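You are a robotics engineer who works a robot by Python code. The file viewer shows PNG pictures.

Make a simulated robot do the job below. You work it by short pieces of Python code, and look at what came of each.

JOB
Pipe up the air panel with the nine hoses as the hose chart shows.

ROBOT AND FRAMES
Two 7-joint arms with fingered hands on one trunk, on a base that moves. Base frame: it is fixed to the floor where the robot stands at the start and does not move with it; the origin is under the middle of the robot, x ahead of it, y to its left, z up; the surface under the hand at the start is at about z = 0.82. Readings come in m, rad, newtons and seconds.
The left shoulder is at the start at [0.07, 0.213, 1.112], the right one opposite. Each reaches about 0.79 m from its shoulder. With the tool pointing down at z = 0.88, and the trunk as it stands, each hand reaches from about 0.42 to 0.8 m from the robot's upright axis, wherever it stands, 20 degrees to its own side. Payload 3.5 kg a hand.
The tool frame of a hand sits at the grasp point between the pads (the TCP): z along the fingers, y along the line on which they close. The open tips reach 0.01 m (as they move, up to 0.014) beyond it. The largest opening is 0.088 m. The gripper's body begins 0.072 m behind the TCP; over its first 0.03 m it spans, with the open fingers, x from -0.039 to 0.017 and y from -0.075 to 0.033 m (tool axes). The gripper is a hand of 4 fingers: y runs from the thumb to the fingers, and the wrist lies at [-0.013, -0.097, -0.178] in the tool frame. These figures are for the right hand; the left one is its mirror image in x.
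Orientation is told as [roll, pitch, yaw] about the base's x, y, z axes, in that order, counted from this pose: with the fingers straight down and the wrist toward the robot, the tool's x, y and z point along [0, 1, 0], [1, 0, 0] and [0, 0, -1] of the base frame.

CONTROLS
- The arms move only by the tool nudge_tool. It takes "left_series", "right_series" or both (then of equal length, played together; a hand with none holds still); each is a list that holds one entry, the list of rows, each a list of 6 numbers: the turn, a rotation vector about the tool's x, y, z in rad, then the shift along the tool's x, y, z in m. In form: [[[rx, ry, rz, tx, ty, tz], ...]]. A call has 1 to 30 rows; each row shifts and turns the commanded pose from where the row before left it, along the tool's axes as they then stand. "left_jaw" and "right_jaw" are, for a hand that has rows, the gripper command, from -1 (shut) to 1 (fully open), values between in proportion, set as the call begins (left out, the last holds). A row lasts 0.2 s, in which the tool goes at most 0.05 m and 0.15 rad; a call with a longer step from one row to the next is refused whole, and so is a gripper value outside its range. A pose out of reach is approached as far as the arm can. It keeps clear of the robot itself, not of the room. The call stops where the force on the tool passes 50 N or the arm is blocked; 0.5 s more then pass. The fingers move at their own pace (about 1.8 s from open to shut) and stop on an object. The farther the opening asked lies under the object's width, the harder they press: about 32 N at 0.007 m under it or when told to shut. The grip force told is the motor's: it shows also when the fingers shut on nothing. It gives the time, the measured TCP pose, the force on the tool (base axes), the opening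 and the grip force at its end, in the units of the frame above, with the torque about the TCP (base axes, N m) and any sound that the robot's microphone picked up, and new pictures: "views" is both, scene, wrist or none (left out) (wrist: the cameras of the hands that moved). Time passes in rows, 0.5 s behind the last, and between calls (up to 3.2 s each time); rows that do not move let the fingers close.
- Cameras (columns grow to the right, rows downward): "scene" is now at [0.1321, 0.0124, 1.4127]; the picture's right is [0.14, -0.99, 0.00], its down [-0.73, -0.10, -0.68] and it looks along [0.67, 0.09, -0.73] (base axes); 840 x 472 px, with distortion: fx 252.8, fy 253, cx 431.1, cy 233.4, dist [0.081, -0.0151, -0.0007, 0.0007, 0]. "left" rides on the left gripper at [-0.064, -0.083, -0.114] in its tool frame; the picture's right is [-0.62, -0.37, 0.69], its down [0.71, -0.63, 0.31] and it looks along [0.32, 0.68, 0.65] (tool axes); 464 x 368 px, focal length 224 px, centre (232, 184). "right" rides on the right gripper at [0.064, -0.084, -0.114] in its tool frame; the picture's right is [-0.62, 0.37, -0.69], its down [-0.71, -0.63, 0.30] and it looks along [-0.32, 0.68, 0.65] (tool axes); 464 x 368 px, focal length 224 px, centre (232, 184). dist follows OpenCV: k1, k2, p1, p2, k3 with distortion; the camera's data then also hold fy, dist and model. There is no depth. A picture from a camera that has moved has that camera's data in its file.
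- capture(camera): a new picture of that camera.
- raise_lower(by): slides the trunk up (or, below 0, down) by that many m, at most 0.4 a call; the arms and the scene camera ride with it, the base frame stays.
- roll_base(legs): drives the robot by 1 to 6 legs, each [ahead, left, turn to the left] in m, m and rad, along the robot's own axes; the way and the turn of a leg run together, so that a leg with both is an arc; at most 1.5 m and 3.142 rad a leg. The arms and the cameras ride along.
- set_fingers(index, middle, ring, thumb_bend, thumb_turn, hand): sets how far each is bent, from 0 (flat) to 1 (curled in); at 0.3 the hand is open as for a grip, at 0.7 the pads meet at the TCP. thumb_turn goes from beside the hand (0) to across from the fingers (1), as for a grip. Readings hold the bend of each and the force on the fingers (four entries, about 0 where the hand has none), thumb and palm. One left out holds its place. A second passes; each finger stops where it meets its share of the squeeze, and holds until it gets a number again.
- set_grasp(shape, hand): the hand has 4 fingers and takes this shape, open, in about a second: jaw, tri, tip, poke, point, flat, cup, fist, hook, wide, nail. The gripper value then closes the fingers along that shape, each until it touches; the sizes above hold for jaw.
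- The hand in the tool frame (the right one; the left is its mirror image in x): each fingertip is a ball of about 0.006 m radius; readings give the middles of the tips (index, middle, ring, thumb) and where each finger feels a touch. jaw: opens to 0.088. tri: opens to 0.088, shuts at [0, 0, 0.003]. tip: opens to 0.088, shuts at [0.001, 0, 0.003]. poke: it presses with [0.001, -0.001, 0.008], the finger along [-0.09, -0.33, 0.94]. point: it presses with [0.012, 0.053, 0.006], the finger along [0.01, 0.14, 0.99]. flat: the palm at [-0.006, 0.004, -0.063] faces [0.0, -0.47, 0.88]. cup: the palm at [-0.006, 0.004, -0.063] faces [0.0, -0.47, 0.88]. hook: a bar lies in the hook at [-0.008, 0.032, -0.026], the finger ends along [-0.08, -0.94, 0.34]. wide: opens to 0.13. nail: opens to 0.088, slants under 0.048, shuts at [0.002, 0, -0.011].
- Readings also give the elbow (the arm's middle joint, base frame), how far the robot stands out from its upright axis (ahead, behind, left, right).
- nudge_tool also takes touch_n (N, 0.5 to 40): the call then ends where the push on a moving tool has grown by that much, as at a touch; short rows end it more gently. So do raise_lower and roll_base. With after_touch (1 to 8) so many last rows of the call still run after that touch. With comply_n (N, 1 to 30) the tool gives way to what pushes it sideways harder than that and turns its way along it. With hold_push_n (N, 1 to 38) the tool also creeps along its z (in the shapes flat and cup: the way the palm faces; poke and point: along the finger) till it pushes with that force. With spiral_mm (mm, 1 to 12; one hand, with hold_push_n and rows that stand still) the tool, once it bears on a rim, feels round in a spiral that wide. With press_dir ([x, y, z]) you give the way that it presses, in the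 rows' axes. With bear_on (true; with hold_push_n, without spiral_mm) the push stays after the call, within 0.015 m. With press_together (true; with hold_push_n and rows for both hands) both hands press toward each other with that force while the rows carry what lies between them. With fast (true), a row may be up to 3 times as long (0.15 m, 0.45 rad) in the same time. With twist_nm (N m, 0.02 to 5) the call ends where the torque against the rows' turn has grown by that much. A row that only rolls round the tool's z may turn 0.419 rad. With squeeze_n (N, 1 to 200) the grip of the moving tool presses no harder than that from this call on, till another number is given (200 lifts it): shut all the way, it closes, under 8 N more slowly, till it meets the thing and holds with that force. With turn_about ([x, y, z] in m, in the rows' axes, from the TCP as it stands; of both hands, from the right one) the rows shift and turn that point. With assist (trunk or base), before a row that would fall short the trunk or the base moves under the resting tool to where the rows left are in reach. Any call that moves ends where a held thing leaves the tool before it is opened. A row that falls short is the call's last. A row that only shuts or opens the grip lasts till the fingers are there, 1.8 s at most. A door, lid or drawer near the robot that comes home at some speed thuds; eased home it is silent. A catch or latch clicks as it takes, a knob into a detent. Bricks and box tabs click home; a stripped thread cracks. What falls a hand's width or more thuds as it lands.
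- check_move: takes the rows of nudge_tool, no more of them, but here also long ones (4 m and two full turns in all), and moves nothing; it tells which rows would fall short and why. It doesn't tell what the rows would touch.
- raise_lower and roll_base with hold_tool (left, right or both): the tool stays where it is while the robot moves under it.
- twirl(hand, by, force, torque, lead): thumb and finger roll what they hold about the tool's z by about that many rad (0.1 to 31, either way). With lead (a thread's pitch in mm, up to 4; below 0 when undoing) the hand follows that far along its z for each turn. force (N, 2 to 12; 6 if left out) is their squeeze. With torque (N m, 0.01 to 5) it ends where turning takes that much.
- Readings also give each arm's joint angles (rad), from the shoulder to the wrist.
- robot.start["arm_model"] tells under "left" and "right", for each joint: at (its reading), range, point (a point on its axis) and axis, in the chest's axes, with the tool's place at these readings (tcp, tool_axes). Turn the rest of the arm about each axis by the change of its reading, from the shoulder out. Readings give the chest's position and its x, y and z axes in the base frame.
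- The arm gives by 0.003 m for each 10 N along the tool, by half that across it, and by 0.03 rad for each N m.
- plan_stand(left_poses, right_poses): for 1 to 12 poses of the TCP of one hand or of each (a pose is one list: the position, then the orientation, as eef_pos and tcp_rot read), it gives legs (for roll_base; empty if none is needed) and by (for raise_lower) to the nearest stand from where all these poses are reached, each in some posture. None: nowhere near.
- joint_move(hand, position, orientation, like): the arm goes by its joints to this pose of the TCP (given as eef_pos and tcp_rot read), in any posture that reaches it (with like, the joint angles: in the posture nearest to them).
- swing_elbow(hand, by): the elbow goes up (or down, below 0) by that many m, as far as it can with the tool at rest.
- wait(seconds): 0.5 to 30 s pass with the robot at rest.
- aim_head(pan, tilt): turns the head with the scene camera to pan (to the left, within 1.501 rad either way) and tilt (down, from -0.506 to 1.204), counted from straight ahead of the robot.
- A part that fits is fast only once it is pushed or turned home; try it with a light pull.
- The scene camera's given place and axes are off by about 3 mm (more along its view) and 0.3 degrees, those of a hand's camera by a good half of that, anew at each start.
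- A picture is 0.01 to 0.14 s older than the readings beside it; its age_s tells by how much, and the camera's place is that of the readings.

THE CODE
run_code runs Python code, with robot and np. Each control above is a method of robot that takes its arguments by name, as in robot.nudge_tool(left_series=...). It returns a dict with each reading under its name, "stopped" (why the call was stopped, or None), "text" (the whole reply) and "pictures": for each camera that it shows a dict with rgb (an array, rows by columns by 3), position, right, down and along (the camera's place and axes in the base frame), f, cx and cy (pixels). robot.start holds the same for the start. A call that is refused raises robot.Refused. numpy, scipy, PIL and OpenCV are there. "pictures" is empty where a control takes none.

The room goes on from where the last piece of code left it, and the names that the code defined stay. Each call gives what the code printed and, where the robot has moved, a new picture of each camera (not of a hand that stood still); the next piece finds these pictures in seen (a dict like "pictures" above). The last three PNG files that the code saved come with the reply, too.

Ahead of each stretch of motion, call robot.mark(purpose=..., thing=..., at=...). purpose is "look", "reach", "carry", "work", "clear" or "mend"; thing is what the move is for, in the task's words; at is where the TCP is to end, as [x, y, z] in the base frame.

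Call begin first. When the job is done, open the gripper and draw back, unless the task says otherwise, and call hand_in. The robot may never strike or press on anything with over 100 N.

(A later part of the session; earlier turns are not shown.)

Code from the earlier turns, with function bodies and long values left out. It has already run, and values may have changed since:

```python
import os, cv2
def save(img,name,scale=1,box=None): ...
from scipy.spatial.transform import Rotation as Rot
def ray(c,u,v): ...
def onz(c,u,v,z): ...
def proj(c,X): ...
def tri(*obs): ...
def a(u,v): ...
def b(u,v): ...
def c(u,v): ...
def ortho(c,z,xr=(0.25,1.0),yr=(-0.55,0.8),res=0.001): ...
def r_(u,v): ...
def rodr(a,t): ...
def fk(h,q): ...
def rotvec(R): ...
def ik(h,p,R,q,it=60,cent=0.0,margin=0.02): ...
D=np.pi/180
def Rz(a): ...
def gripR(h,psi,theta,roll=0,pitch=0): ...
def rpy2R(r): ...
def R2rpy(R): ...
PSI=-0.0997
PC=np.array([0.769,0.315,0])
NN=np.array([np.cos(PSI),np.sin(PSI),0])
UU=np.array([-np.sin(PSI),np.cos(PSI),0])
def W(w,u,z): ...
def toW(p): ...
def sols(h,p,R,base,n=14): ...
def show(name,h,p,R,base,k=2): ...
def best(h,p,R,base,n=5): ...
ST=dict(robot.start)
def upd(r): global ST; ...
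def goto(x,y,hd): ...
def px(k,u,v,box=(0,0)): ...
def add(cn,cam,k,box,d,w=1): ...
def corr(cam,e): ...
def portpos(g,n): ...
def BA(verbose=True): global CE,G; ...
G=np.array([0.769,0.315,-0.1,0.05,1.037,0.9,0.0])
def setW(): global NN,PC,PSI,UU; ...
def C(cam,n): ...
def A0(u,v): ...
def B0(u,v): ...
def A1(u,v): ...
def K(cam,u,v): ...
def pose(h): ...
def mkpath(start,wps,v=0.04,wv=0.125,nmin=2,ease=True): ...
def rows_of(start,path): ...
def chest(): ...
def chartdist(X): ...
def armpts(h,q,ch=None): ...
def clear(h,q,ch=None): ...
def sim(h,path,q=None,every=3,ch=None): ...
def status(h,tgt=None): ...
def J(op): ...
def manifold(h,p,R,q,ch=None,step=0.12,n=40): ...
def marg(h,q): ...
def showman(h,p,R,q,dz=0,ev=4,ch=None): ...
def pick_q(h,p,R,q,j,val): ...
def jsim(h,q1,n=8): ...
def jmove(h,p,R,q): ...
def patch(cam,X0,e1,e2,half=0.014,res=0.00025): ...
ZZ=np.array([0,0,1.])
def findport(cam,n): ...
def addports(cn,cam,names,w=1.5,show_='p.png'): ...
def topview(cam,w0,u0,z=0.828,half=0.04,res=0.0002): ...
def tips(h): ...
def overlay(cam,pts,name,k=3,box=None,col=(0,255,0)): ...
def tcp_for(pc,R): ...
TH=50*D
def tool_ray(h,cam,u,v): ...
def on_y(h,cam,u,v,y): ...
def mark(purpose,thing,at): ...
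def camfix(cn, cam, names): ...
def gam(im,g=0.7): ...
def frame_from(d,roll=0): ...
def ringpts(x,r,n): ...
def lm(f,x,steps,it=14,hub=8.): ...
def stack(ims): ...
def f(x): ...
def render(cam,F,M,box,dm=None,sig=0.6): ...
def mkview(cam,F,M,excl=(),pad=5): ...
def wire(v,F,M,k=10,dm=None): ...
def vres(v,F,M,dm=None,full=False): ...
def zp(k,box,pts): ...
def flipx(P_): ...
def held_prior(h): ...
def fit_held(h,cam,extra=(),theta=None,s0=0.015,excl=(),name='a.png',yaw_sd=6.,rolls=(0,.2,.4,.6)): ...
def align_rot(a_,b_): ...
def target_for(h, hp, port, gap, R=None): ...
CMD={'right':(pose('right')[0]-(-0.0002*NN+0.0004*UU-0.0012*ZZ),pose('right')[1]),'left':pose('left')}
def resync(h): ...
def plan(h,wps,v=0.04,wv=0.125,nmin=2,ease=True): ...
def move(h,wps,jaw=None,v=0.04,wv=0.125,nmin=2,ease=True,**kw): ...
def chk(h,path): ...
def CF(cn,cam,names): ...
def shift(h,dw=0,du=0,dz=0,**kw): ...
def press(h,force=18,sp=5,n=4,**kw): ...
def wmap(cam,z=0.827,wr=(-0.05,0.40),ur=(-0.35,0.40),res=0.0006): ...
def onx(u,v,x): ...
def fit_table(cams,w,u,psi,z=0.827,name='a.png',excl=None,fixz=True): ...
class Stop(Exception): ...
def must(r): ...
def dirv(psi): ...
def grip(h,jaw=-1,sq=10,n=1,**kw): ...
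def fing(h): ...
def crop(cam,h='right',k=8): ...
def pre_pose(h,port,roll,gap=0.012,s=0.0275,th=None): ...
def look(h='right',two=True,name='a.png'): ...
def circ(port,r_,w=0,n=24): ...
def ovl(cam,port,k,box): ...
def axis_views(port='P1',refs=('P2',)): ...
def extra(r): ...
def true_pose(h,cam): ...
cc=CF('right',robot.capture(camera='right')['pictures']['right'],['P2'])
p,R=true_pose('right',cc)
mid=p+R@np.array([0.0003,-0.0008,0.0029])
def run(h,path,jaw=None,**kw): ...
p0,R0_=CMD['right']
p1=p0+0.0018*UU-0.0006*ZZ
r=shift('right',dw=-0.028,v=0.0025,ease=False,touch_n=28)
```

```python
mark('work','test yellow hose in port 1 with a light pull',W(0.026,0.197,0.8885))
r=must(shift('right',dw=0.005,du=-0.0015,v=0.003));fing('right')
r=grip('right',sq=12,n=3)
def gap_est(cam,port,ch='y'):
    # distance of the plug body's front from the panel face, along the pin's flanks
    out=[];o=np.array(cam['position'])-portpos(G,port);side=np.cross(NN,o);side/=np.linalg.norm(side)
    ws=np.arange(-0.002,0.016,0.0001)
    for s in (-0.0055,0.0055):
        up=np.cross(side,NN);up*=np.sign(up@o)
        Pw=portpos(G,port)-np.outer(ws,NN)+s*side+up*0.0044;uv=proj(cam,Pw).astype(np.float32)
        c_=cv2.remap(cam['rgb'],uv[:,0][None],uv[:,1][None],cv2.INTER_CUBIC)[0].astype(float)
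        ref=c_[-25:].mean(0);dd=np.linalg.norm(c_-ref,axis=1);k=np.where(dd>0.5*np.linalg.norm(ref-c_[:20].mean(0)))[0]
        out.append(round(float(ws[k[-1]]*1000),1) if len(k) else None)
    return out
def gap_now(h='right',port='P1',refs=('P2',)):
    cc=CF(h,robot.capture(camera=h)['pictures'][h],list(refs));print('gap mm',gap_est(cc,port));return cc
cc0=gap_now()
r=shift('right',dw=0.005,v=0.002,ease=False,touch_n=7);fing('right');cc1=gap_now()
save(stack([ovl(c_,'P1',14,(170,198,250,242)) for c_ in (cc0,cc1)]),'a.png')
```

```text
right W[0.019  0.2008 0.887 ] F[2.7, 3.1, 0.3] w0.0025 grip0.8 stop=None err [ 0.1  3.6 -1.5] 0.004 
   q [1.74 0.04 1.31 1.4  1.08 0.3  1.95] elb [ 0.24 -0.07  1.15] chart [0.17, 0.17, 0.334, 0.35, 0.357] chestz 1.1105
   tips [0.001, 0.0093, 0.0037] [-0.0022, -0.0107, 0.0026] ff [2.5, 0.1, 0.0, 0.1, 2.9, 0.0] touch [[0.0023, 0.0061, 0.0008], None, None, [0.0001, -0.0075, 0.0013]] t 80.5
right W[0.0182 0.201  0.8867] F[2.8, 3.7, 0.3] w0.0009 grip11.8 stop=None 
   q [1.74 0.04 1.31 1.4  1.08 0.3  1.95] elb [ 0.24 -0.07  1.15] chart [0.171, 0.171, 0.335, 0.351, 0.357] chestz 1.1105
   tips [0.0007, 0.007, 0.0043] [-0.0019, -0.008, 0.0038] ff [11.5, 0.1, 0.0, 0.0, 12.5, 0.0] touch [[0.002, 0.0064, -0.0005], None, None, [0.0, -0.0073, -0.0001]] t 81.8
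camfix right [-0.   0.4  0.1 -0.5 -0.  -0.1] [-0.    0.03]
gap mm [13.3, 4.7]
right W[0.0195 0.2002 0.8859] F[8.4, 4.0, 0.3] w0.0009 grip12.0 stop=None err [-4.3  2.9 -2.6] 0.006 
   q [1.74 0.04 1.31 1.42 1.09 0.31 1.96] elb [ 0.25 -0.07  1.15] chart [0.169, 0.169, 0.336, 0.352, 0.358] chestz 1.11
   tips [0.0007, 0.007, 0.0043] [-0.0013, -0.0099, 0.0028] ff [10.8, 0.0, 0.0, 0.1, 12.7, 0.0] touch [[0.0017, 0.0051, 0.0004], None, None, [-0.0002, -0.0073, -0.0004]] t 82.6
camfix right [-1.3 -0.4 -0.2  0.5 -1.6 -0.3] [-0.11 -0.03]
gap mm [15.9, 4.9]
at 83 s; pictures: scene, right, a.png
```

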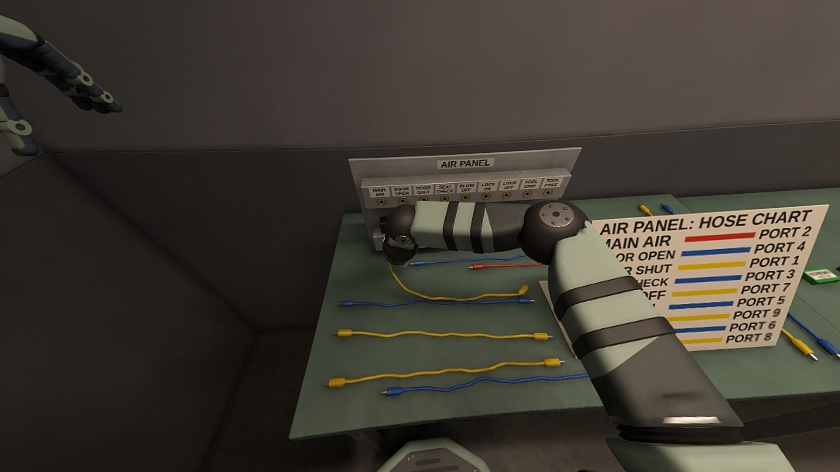

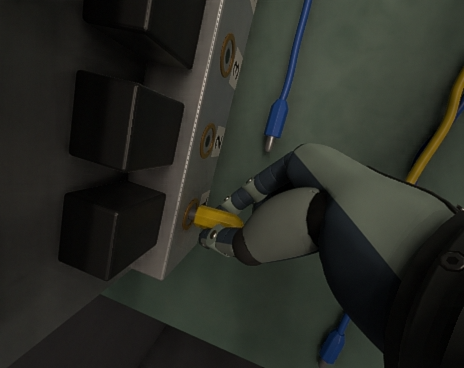

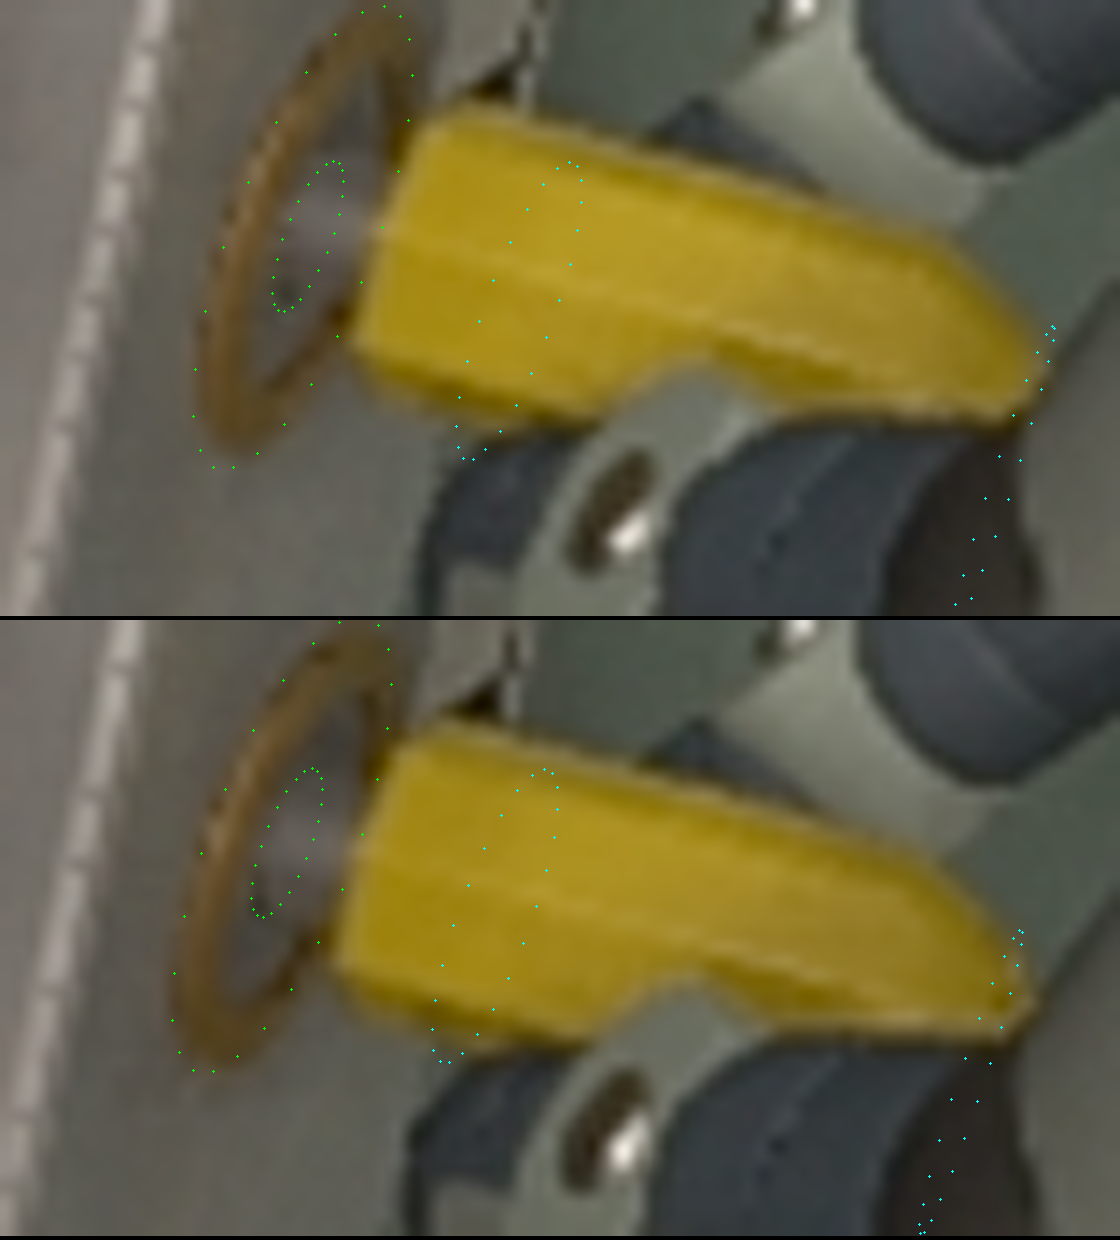

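```python
mark('mend','regrip yellow plug at port 1',W(0.027,0.197,0.8885))
p0,R0_=CMD['right']
r=must(run('right',[(p0+0.003*NN+0.001*UU,R0_)]*3+[(p0-0.003*NN,R0_)],jaw=J(0.02)));resync('right')
cc=CF('right',robot.capture(camera='right')['pictures']['right'],['P2']);p,R=true_pose('right',cc);print(gap_est(cc,'P1'))
mid=p+R@np.array([0.0003,-0.0008,0.0029]);print('mid',toW(mid));axis_views()
```

```text
right W[0.0264 0.1973 0.8858] F[0.0, -0.6, 0.1] w0.0223 grip0.1 stop=None err [-0.5  0.1 -2.7] 0.004 
   q [1.74 0.05 1.31 1.44 1.1  0.31 1.98] elb [ 0.24 -0.07  1.15] chart [0.169, 0.169, 0.334, 0.349, 0.353] chestz 1.1108
camfix right [-0.9 -1.1 -0.3  1.3 -1.1  0. ] [-0.07 -0.09]
[7.0, 5.9]
mid [0.0229 0.1983 0.8857]
camfix right [-0.9 -1.1 -0.3  1.4 -1.1  0. ] [-0.07 -0.09]
camfix left [ 0.3 -0.2 -0.2  1.1  1.2 -0.5] [ 0.16  0.04 -0.06 -0.01 -0.05 -0.08]
at 84 s; pictures: scene, right, a.png
```

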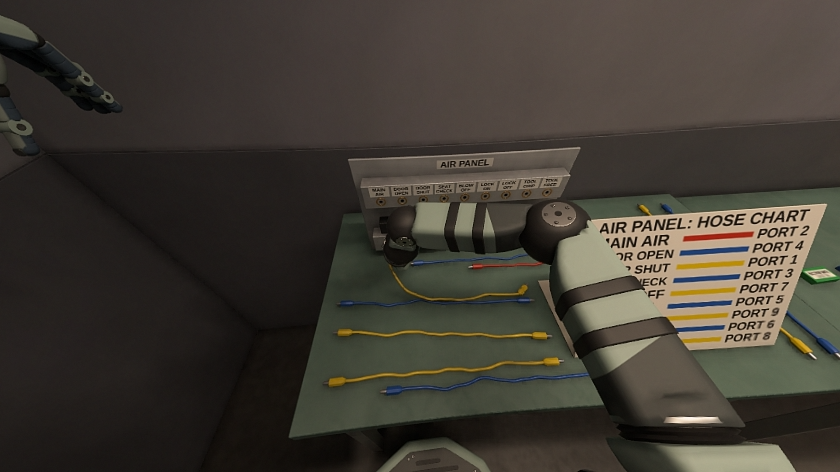

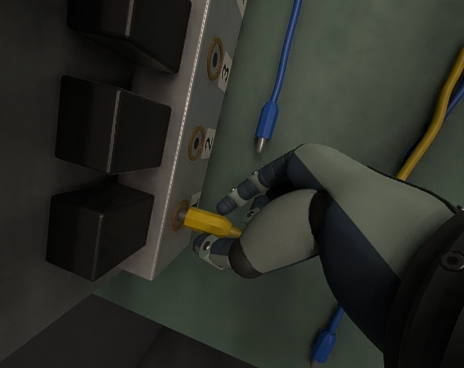

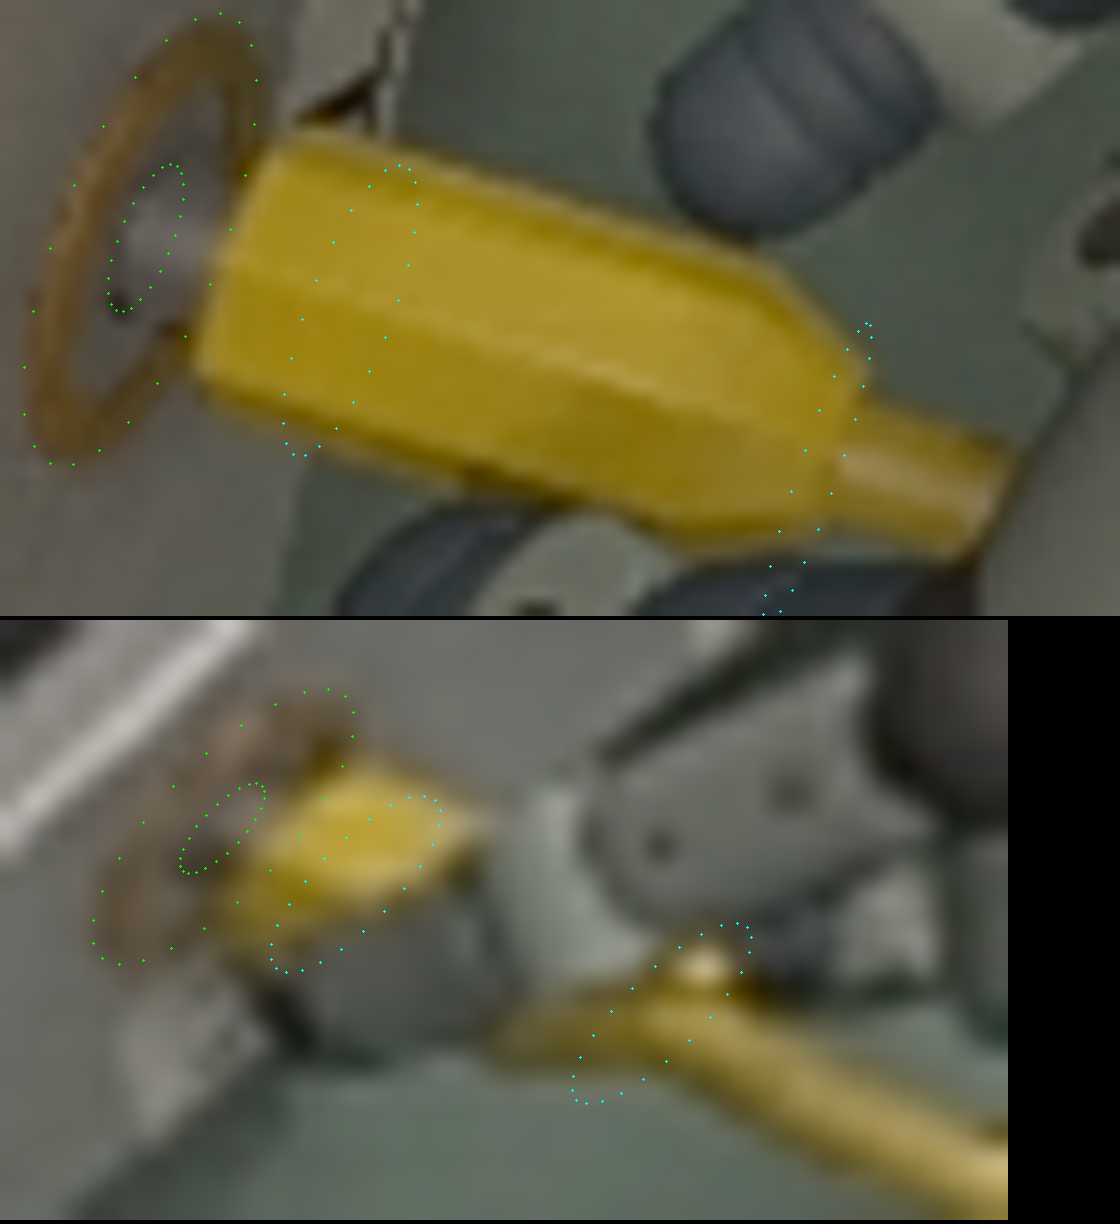

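```python
dl=W(0.025,0.1995,0.8884)-mid
p0,R0_=CMD['right']
r=must(run('right',[(p0+dl,R0_)]*2,jaw=-1,squeeze_n=26))
r=grip('right',sq=26,n=2)
mark('work','push yellow hose into port 1',W(0.02,0.197,0.8885))
r=shift('right',dw=-0.011,v=0.003,ease=False,touch_n=25);fing('right');extra(r);cc1=gap_now();save(ovl(cc1,'P1',14,(170,198,250,242)),'a.png')
```

```text
right W[0.0286 0.1979 0.8898] F[0.5, 0.9, 0.0] w0.0109 grip22.7 stop=None err [ 0.1 -0.7  1.3] 0.001 
   q [1.74 0.05 1.32 1.45 1.11 0.31 1.99] elb [ 0.24 -0.07  1.15] chart [0.17, 0.17, 0.336, 0.35, 0.353] chestz 1.1108
right W[0.0289 0.1981 0.8896] F[-0.7, 0.2, -0.4] w0.0085 grip11.8 stop=None 
   q [1.74 0.05 1.32 1.45 1.1  0.31 1.99] elb [ 0.25 -0.07  1.15] chart [0.17, 0.17, 0.336, 0.35, 0.354] chestz 1.1107
   tips [0.0026, 0.01, 0.0026] [0.0001, -0.0096, 0.0015] ff [10.7, 0.1, 0.0, 0.1, 10.5, 0.0] touch [[0.0031, 0.0083, 0.0019], None, None, [0.0011, -0.0061, 0.0023]] t 85.8
right W[0.0228 0.201  0.889 ] F[-11.7, 2.0, -0.2] w0.0069 grip25.9 stop=None err [5.3 2.6 0.1] 0.008 
   q [1.74 0.04 1.31 1.41 1.09 0.29 1.96] elb [ 0.24 -0.07  1.15] chart [0.172, 0.172, 0.335, 0.35, 0.355] chestz 1.1094
   tips [0.0013, 0.01, 0.0029] [-0.0029, -0.0084, 0.0012] ff [23.3, 0.0, 0.1, 0.0, 22.5, 0.0] touch [[0.0008, 0.007, 0.0031], None, None, [-0.0015, -0.0053, 0.001]] t 86.9
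   extra: []
camfix right [-1.1  0.4 -0.1 -0.5 -1.3 -0.3] [-0.09  0.03]
gap mm [5.1, 4.7]
at 87 s; pictures: scene, right, a.png
```

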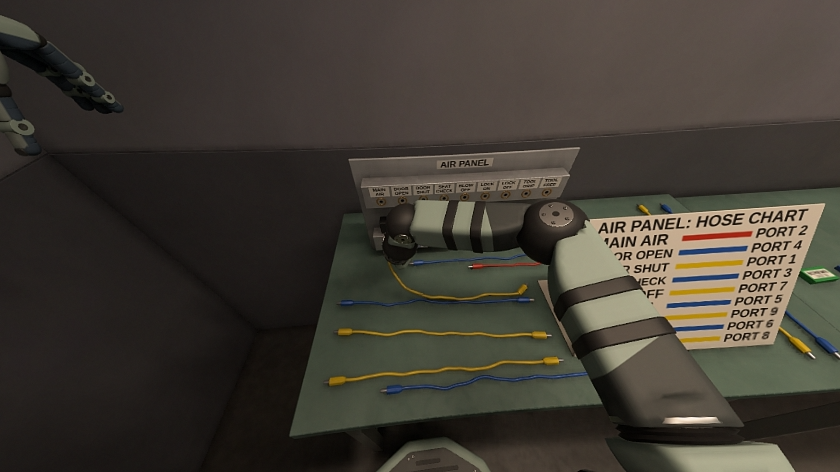

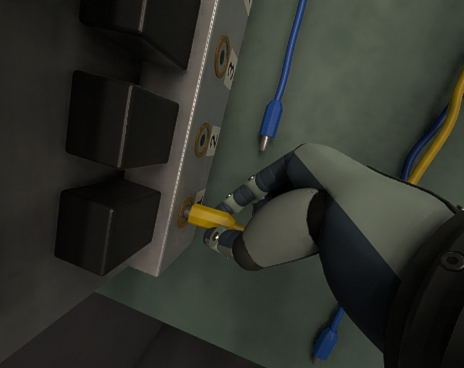

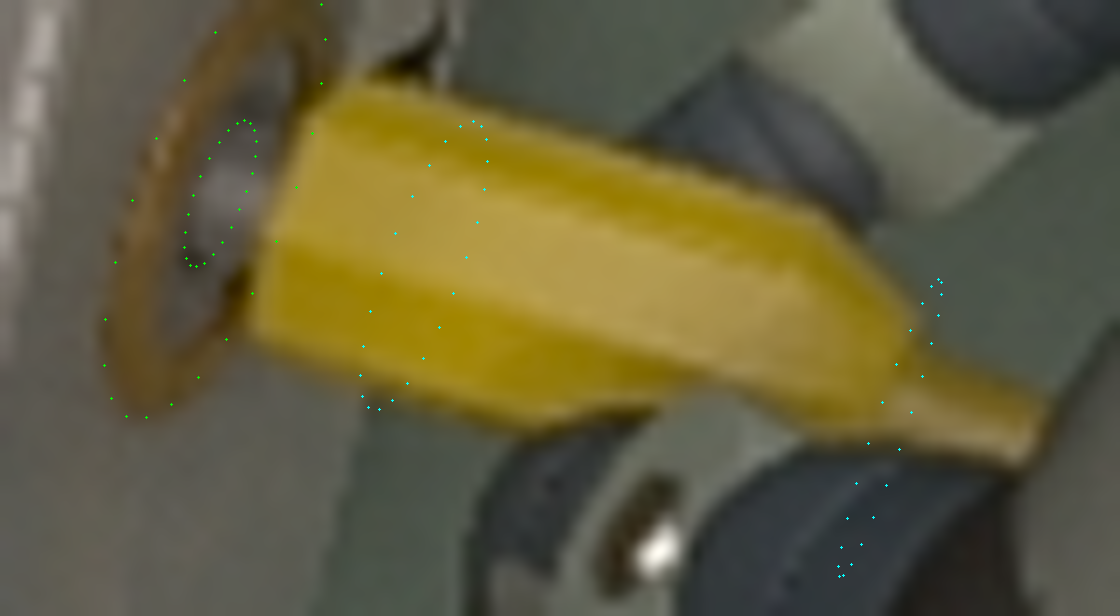

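```python
r=shift('right',dw=-0.016,v=0.002,ease=False,touch_n=16);fing('right');extra(r);cc1=gap_now();save(ovl(cc1,'P1',14,(170,198,250,242)),'a.png')
Fv=np.array(ST['right_contact_force']);print('F w,u,z',toW(PC+Fv))
```

```text
right W[0.0119 0.2078 0.8863] F[-17.4, 12.0, -3.1] w0.0068 grip26.2 stop=None err [10.4  9.4 -2.6] 0.022 
   q [1.73 0.02 1.3  1.32 1.06 0.25 1.9 ] elb [ 0.24 -0.06  1.15] chart [0.178, 0.178, 0.339, 0.356, 0.366] chestz 1.1102
   tips [0.001, 0.0056, 0.0022] [-0.0053, -0.001, -0.0018] ff [22.0, 0.1, 0.0, 0.0, 19.7, 0.0] touch [[0.0021, 0.0073, -0.0034], None, None, [-0.003, -0.0013, -0.009]] t 89.0
   extra: []
camfix right [-1.  -0.3 -0.1  0.3 -1.1 -0.2] [-0.08 -0.02]
gap mm [15.9, 3.5]
F w,u,z [18.579  10.0787 -3.1   ]
at 89 s; pictures: scene, right, a.png
```

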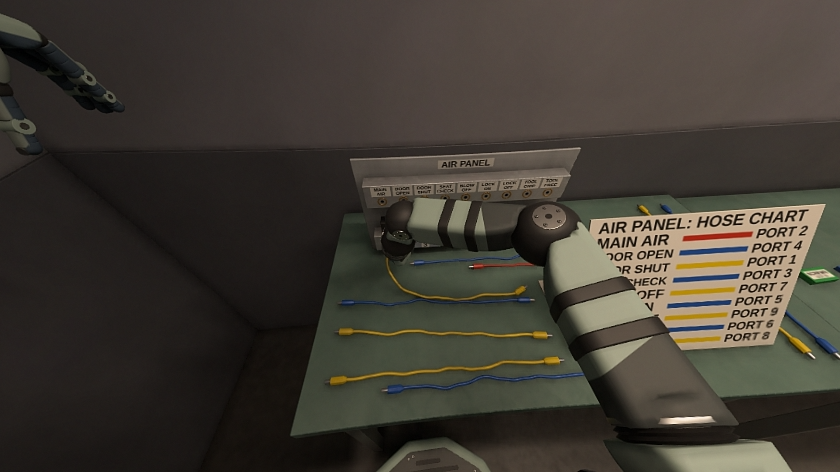

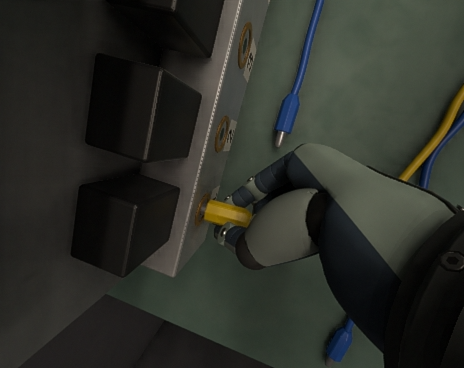

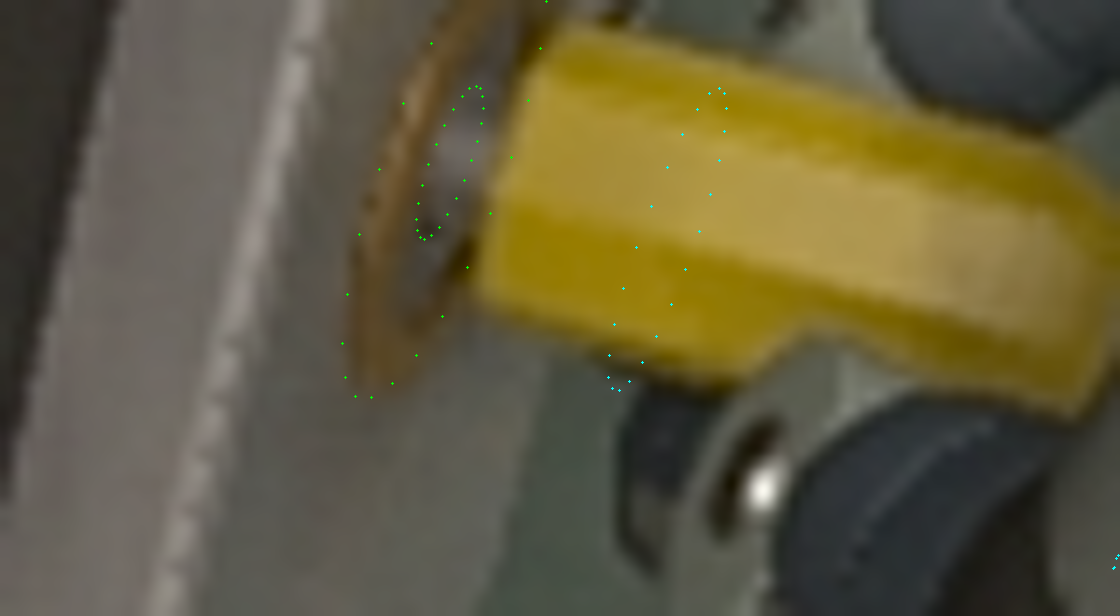

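```python
mark('mend','regrip yellow plug at port 1',W(0.024,0.197,0.8885))
p0,R0_=CMD['right']
r=must(run('right',[(p0-0.007*NN+0.005*UU-0.001*ZZ,R0_),(p0-0.012*NN+0.006*UU-0.001*ZZ,R0_),(p0-0.013*NN+0.006*UU-0.001*ZZ,R0_),(p0-0.017*NN+0.003*UU-0.001*ZZ,R0_),(p0-0.022*NN-0.001*UU,R0_)],jaw=J(0.021)));fing('right');resync('right')
cc=gap_now();p,R=true_pose('right',cc);mid=p+R@np.array([0.0003,-0.0008,0.0029]);print('mid',toW(mid));axis_views()
```

```text
right W[0.0229 0.1983 0.8895] F[-0.2, 0.5, 0.0] w0.0215 grip0.0 stop=None err [-0.6  0.9  0.6] 0.004 
   q [1.75 0.05 1.31 1.43 1.09 0.3  1.97] elb [ 0.24 -0.07  1.15] chart [0.171, 0.171, 0.334, 0.349, 0.353] chestz 1.1115
   tips [0.0005, 0.0169, 0.003] [0.0002, -0.019, 0.0027] ff [0.0, 0.1, 0.0, 0.0, 0.0, 0.1] touch [[0.0021, 0.0073, -0.0034], None, None, [-0.003, -0.0013, -0.009]] t 90.5
camfix right [-0.4  0.1 -0.  -0.1 -0.5 -0.1] [-0.03  0.01]
gap mm [4.3, 4.5]
mid [0.0203 0.2005 0.8892]
camfix right [-0.4  0.1 -0.  -0.1 -0.5 -0.1] [-0.03  0.01]
camfix left [ 0.3  0.1 -0.2  0.1  1.   0.6] [ 0.13  0.07 -0.01 -0.06 -0.06  0.01]
at 90 s; pictures: scene, right, a.png
```

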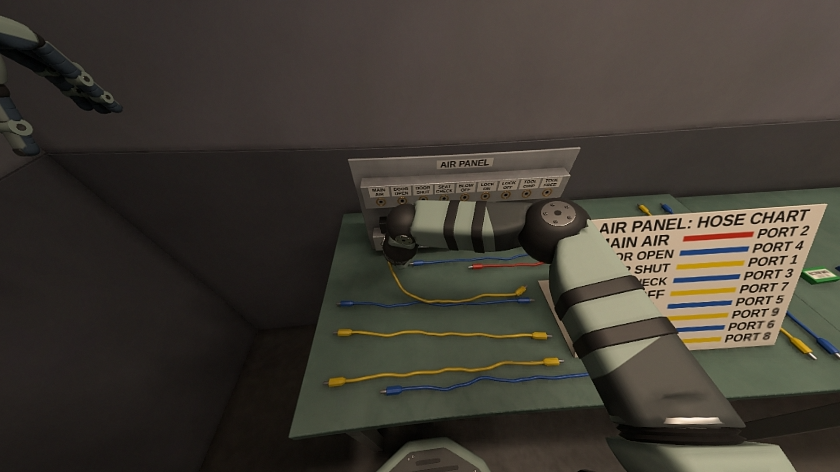

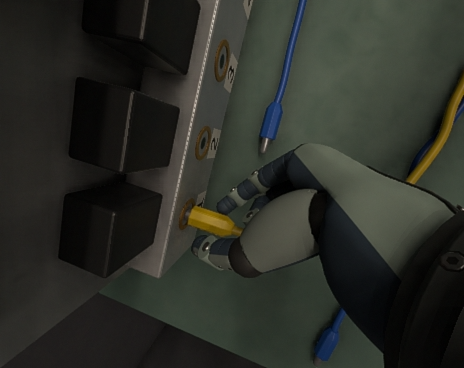

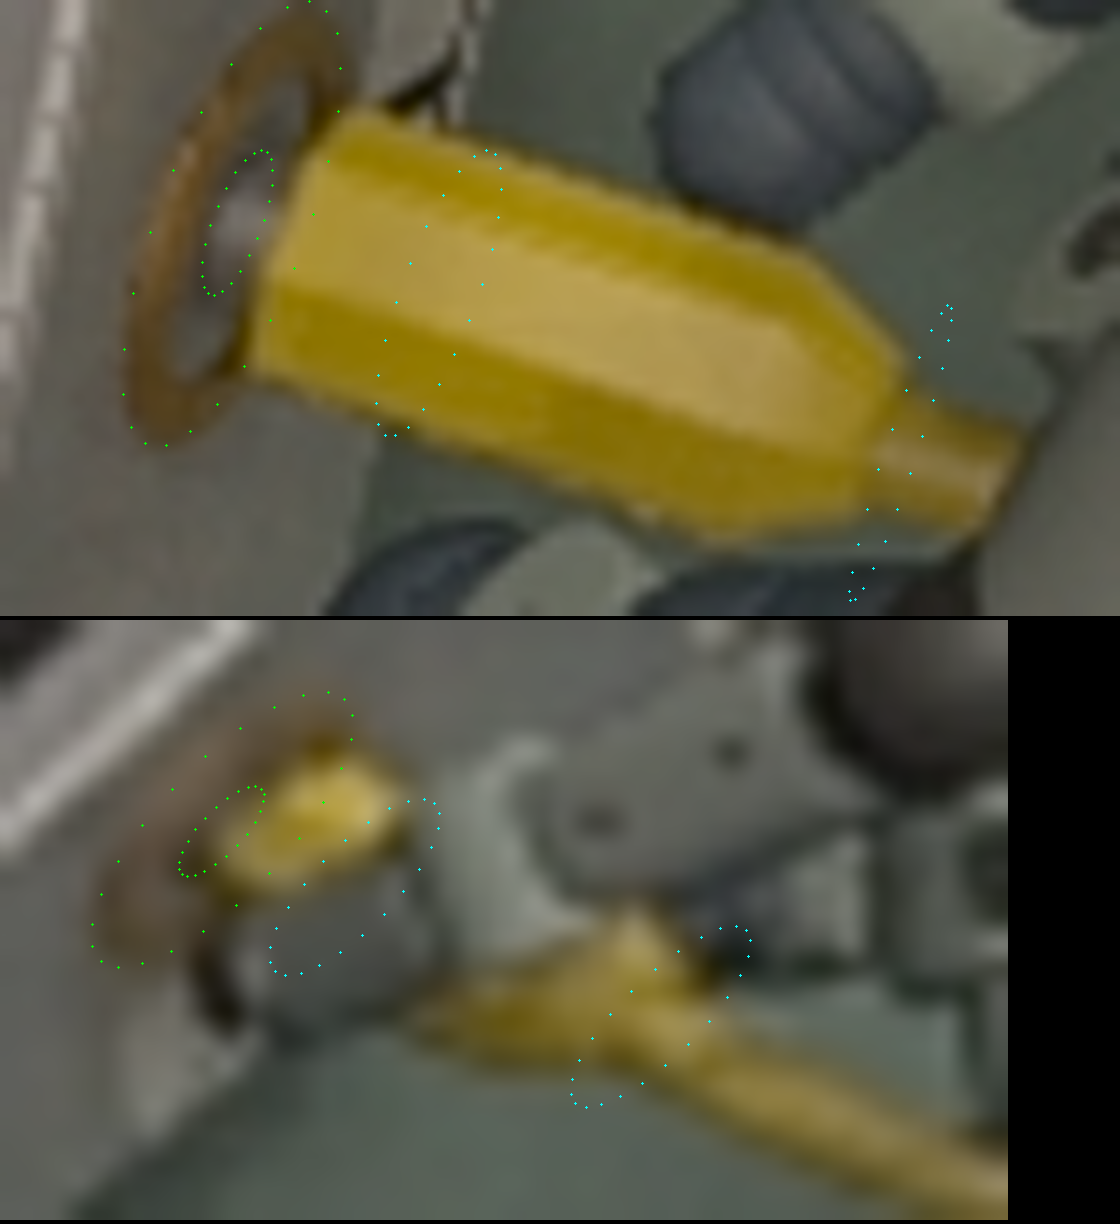

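```python
MID=np.array([0.0003,-0.0008,0.0029])
def twist_path(h,adv,ang,start=None):
    p0,R0_=start or CMD[h];m=p0+R0_@(MID*[1 if h=='right' else -1,1,1]);out=[]
    for a_,t in zip(adv,ang):
        Q=rodr(NN,t*D);out.append((m+Q@(p0-m)+a_*NN,Q@R0_))
    return out
dl=W(0.0215,0.199,0.8884)-mid;p0,R0_=CMD['right']
r=must(run('right',[(p0+dl,R0_)]*5,jaw=-1,squeeze_n=15));fing('right')
mark('work','push yellow hose into port 1',W(0.019,0.197,0.8885))
r=run('right',twist_path('right',[.003,.006,.009,.011,.012,.013,.013,.013,.013,.013],[0,3,8,13,8,2,-4,-10,-5,0]));fing('right');extra(r);print('F w,u,z',toW(PC+np.array(ST['right_contact_force'])))
cc1=gap_now();save(ovl(cc1,'P1',14,(170,192,250,242)),'a.png')
```

```text
right W[0.0235 0.1976 0.8892] F[0.7, 0.1, 1.9] w0.0095 grip14.8 stop=None err [-0.7  0.8  0.5] 0.002 
   q [1.75 0.06 1.31 1.44 1.09 0.3  1.98] elb [ 0.25 -0.08  1.15] chart [0.17, 0.17, 0.333, 0.347, 0.352] chestz 1.1115
   tips [0.0008, 0.0101, 0.0028] [0.0004, -0.0122, 0.0015] ff [12.9, 0.1, 0.0, 0.0, 13.7, 0.0] touch [[0.0, 0.0061, 0.0031], None, None, [-0.0001, -0.0077, 0.0027]] t 92.0
right W[0.0144 0.1965 0.8884] F[-6.4, 0.6, 0.6] w0.0093 grip15.3 stop=None err [ 3.4 -0.5 -0.4] 0.008 
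   q [1.74 0.04 1.31 1.38 1.09 0.28 1.93] elb [ 0.25 -0.07  1.15] chart [0.171, 0.171, 0.333, 0.348, 0.355] chestz 1.1081
   >> heard: snap
   tips [0.0058, 0.0066, 0.0024] [-0.0059, -0.0111, 0.0022] ff [14.4, 0.0, 0.0, 0.0, 14.3, 0.1] touch [[0.0048, 0.0044, 0.0032], None, None, [-0.0042, -0.0072, 0.0009]] t 94.5
   extra: ['heard: snap']
F w,u,z [ 6.4275 -0.085   0.6   ]
camfix right [-1.   0.2 -0.1 -0.2 -1.2 -0.2] [-0.08  0.02]
gap mm [13.1, 2.8]
at 94 s; pictures: scene, right, a.png
```

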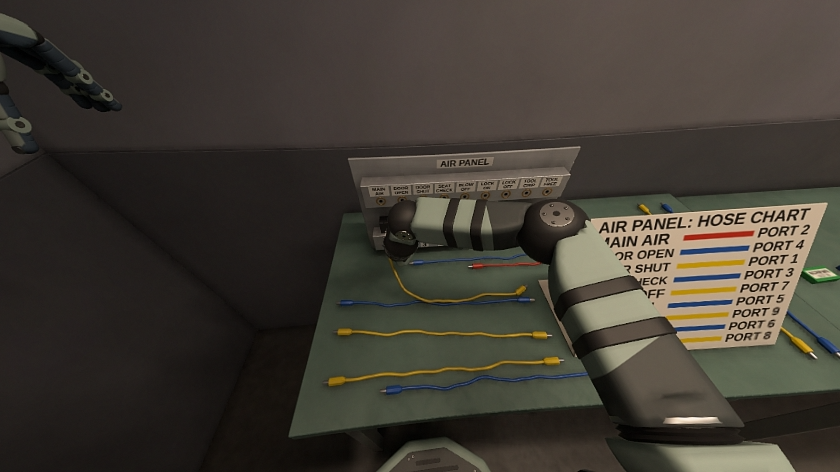

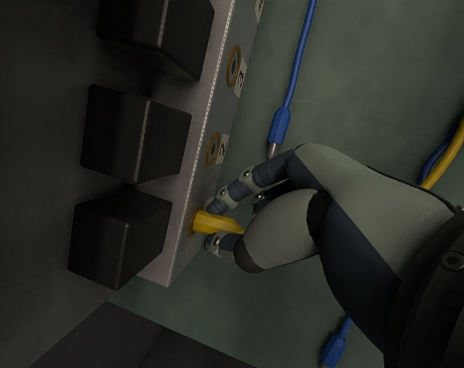

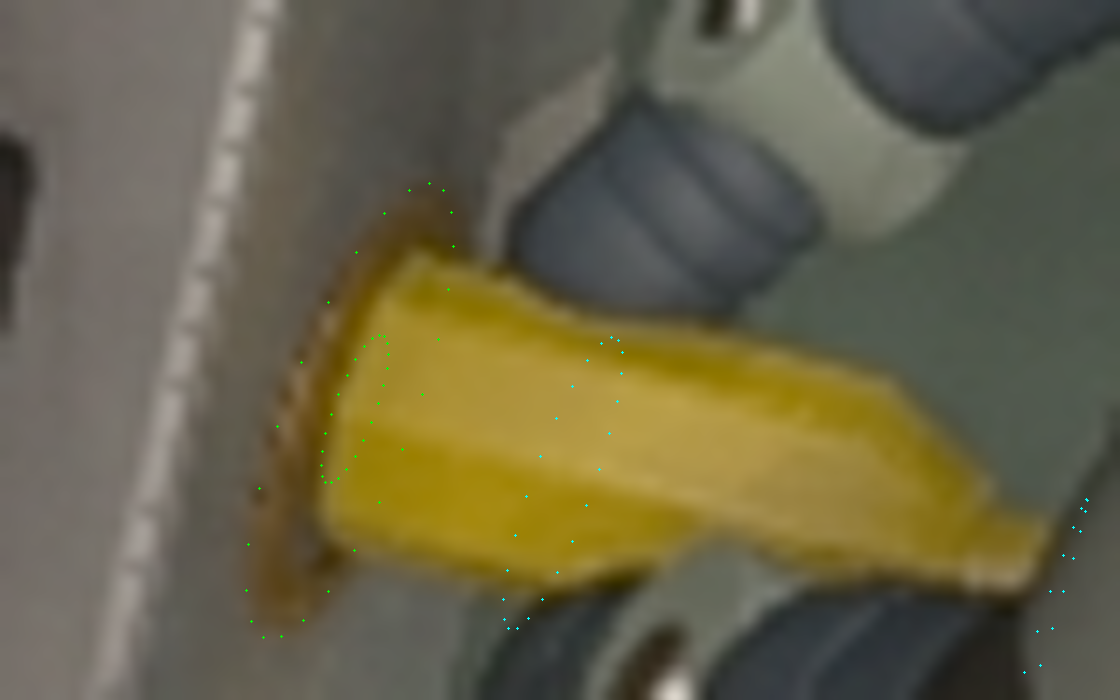

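```python
def nvec(h,R,th=None):
    th=th or TH;sg=1 if h=='right' else -1;return R@np.array([sg*np.cos(th),0,-np.sin(th)])   # from the plug toward the hand
p0,R0_=CMD['right'];nv=nvec('right',R0_)
rel=[(p0-0.007*NN,R0_),(p0-0.011*NN,R0_),(p0-0.013*NN+0.003*nv,R0_),(p0-0.016*NN+0.014*nv,R0_),(p0-0.022*NN+0.032*nv+0.004*ZZ,R0_)]
R90=gripR('right',PSI+90*D,92*D);pR=tcp_for(W(0.0605,-0.046,0.828),R90)
path=mkpath(rel[-1],[(W(0.085,0.11,0.94),gripR('right',PSI+35*D,62*D,32*D)),(W(0.085,0.0,0.92),gripR('right',PSI+80*D,85*D,6*D)),(pR+0.035*ZZ+0.004*UU-0.004*NN,R90)])
q=sim('right',rel+path,every=2);sim('right',[(pR,R90)],q)
for i,(p,R) in enumerate(path): print(np.round(toW(p),3),'cam',np.round(toW(p+R@np.array([.064,-.084,-.114])),3),'mcp',np.round(toW(p+R@np.array([0.0,.04,-.055])),3),'ring',np.round(toW(p+R@np.array([-.035,.04,-.055])),3))
```

```text
1 [1.74 0.05 1.31 1.4  1.09 0.29 1.95] e0.000 m0.38 elb [ 0.25 -0.07  1.15] chart [0.17, 0.17, 0.333, 0.348, 0.354]
3 [1.76 0.1  1.33 1.47 1.11 0.3  1.97] e0.000 m0.36 elb [ 0.25 -0.08  1.16] chart [0.163, 0.163, 0.322, 0.336, 0.341]
5 [1.81 0.17 1.34 1.59 1.14 0.27 1.94] e0.000 m0.32 elb [ 0.25 -0.11  1.17] chart [0.158, 0.158, 0.306, 0.315, 0.322]
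7 [1.87 0.23 1.33 1.67 1.16 0.19 1.74] e0.000 m0.31 elb [ 0.26 -0.12  1.19] chart [0.163, 0.163, 0.293, 0.297, 0.319]
9 [1.93 0.29 1.31 1.73 1.17 0.11 1.51] e0.000 m0.30 elb [ 0.26 -0.14  1.2 ] chart [0.172, 0.172, 0.279, 0.279, 0.319]
11 [1.98 0.32 1.28 1.75 1.17 0.04 1.26] e0.000 m0.29 elb [ 0.27 -0.15  1.22] chart [0.181, 0.181, 0.265, 0.265, 0.319]
13 [ 2.02  0.34  1.24  1.75  1.17 -0.    1.  ] e0.000 m0.29 elb [ 0.28 -0.16  1.23] chart [0.19, 0.188, 0.253, 0.253, 0.318]
15 [2.06 0.36 1.19 1.77 1.17 0.01 0.76] e0.000 m0.30 elb [ 0.28 -0.16  1.23] chart [0.199, 0.193, 0.241, 0.241, 0.314]
17 [2.1  0.39 1.13 1.8  1.15 0.03 0.52] e0.000 m0.32 elb [ 0.29 -0.17  1.24] chart [0.206, 0.194, 0.227, 0.227, 0.305]
19 [2.12 0.43 1.08 1.84 1.11 0.08 0.27] e0.000 m0.35 elb [ 0.29 -0.18  1.24] chart [0.211, 0.19, 0.209, 0.209, 0.289]
21 [2.14 0.48 1.01 1.88 1.06 0.14 0.01] e0.000 m0.40 elb [ 0.3  -0.2   1.24] chart [0.215, 0.179, 0.185, 0.185, 0.265]
23 [ 2.07  0.54  0.9   1.88  0.92  0.33 -0.27] e0.000 m0.54 elb [ 0.3  -0.22  1.22] chart [0.195, 0.136, 0.154, 0.155, 0.236]
24 [ 2.04  0.55  0.88  1.87  0.88  0.36 -0.33] e0.000 m0.58 elb [ 0.29 -0.22  1.21] chart [0.189, 0.125, 0.146, 0.15, 0.231]
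0 [ 1.96  0.55  0.85  1.83  0.81  0.42 -0.38] e0.000 m0.66 elb [ 0.29 -0.22  1.19] chart [0.169, 0.105, 0.137, 0.149, 0.233]
[0.04  0.167 0.914] cam [0.062 0.11  1.057] mcp [0.076 0.11  0.906] ring [0.102 0.128 0.893]
[0.049 0.161 0.92 ] cam [0.066 0.11  1.066] mcp [0.079 0.099 0.915] ring [0.107 0.114 0.902]
[0.058 0.153 0.926] cam [0.069 0.111 1.074] mcp [0.081 0.089 0.925] ring [0.111 0.1   0.911]
[0.065 0.146 0.93 ] cam [0.073 0.111 1.082] mcp [0.082 0.08  0.934] ring [0.113 0.087 0.919]
[0.072 0.138 0.934] cam [0.076 0.112 1.087] mcp [0.081 0.071 0.942] ring [0.113 0.073 0.927]
[0.078 0.129 0.937] cam [0.079 0.112 1.092] mcp [0.08  0.062 0.949] ring [0.112 0.061 0.934]
[0.082 0.121 0.939] cam [0.082 0.113 1.094] mcp [0.077 0.054 0.955] ring [0.108 0.049 0.94 ]
[0.085 0.112 0.94 ] cam [0.083 0.113 1.095] mcp [0.073 0.047 0.959] ring [0.103 0.037 0.945]
[0.086 0.102 0.94 ] cam [0.088 0.114 1.095] mcp [0.068 0.041 0.964] ring [0.097 0.027 0.95 ]
[0.087 0.092 0.939] cam [0.094 0.114 1.093] mcp [0.064 0.035 0.967] ring [0.091 0.017 0.954]
[0.088 0.082 0.938] cam [0.1   0.112 1.09 ] mcp [0.059 0.029 0.97 ] ring [0.084 0.008 0.958]
[0.088 0.071 0.937] cam [0.107 0.11  1.086] mcp [0.056 0.023 0.973] ring [ 0.078 -0.001  0.961]
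[0.088 0.059 0.935] cam [0.115 0.105 1.081] mcp [0.052 0.017 0.974] ring [ 0.072 -0.01   0.964]
[0.088 0.046 0.932] cam [0.122 0.099 1.074] mcp [0.049 0.011 0.975] ring [ 0.065 -0.019  0.966]
[0.088 0.032 0.929] cam [0.13  0.09  1.067] mcp [0.046 0.004 0.975] ring [ 0.059 -0.028  0.968]
[0.087 0.017 0.925] cam [0.138 0.079 1.058] mcp [ 0.043 -0.004  0.973] ring [ 0.053 -0.037  0.968]
[0.085 0.001 0.92 ] cam [0.145 0.066 1.048] mcp [ 0.041 -0.012  0.971] ring [ 0.048 -0.046  0.967]
[ 0.078 -0.018  0.901] cam [0.15  0.049 1.022] mcp [ 0.035 -0.024  0.954] ring [ 0.039 -0.059  0.953]
[ 0.068 -0.035  0.877] cam [0.148 0.033 0.991] mcp [ 0.027 -0.035  0.931] ring [ 0.028 -0.07   0.932]
[ 0.064 -0.042  0.866] cam [0.148 0.026 0.978] mcp [ 0.024 -0.04   0.921] ring [ 0.024 -0.075  0.922]
at 94 s; pictures: none, as the robot has not moved
```

```python
mark('clear','yellow hose in port 1',rel[-1][0])
r=must(run('right',rel,jaw=J(0.029),squeeze_n=12));resync('right')
mark('reach','red hose',pR)
path=plan('right',[(W(0.085,0.11,0.94),gripR('right',PSI+35*D,62*D,32*D)),(W(0.085,0.0,0.92),gripR('right',PSI+80*D,85*D,6*D)),(pR+0.03*ZZ+0.003*UU-0.003*NN,R90)],wv=0.13)
r=must(run('right',path,views='both'))
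Ra=r['pictures']['right'];Sa=r['pictures']['scene'];ra=CF('right',Ra,[]);overlay(ra,list(tips('right')[[0,3]])+[W(0.0605,-0.046,0.827)],'b.png',3);save(wmap(C(Sa,'scene')),'a.png')
```

```text
right W[0.0351 0.171  0.9125] F[0.2, 0.0, 0.0] w0.0299 grip0.1 stop=None err [0.7 0.8 2.2] 0.002 
   q [1.8  0.15 1.35 1.58 1.15 0.29 2.02] elb [ 0.25 -0.1   1.17] chart [0.159, 0.159, 0.313, 0.322, 0.323] chestz 1.109
right W[ 0.0643 -0.0445  0.8591] F[0.7, 0.3, -0.6] w0.0299 grip0.1 stop=None err [ 1.4 -1.6 -1.9] 0.006 
   q [ 2.02  0.57  0.9   1.88  0.89  0.39 -0.34] elb [ 0.29 -0.22  1.2 ] chart [0.183, 0.118, 0.142, 0.146, 0.228] chestz 1.1094
at 100 s; pictures: scene, right, b.png, a.png
```

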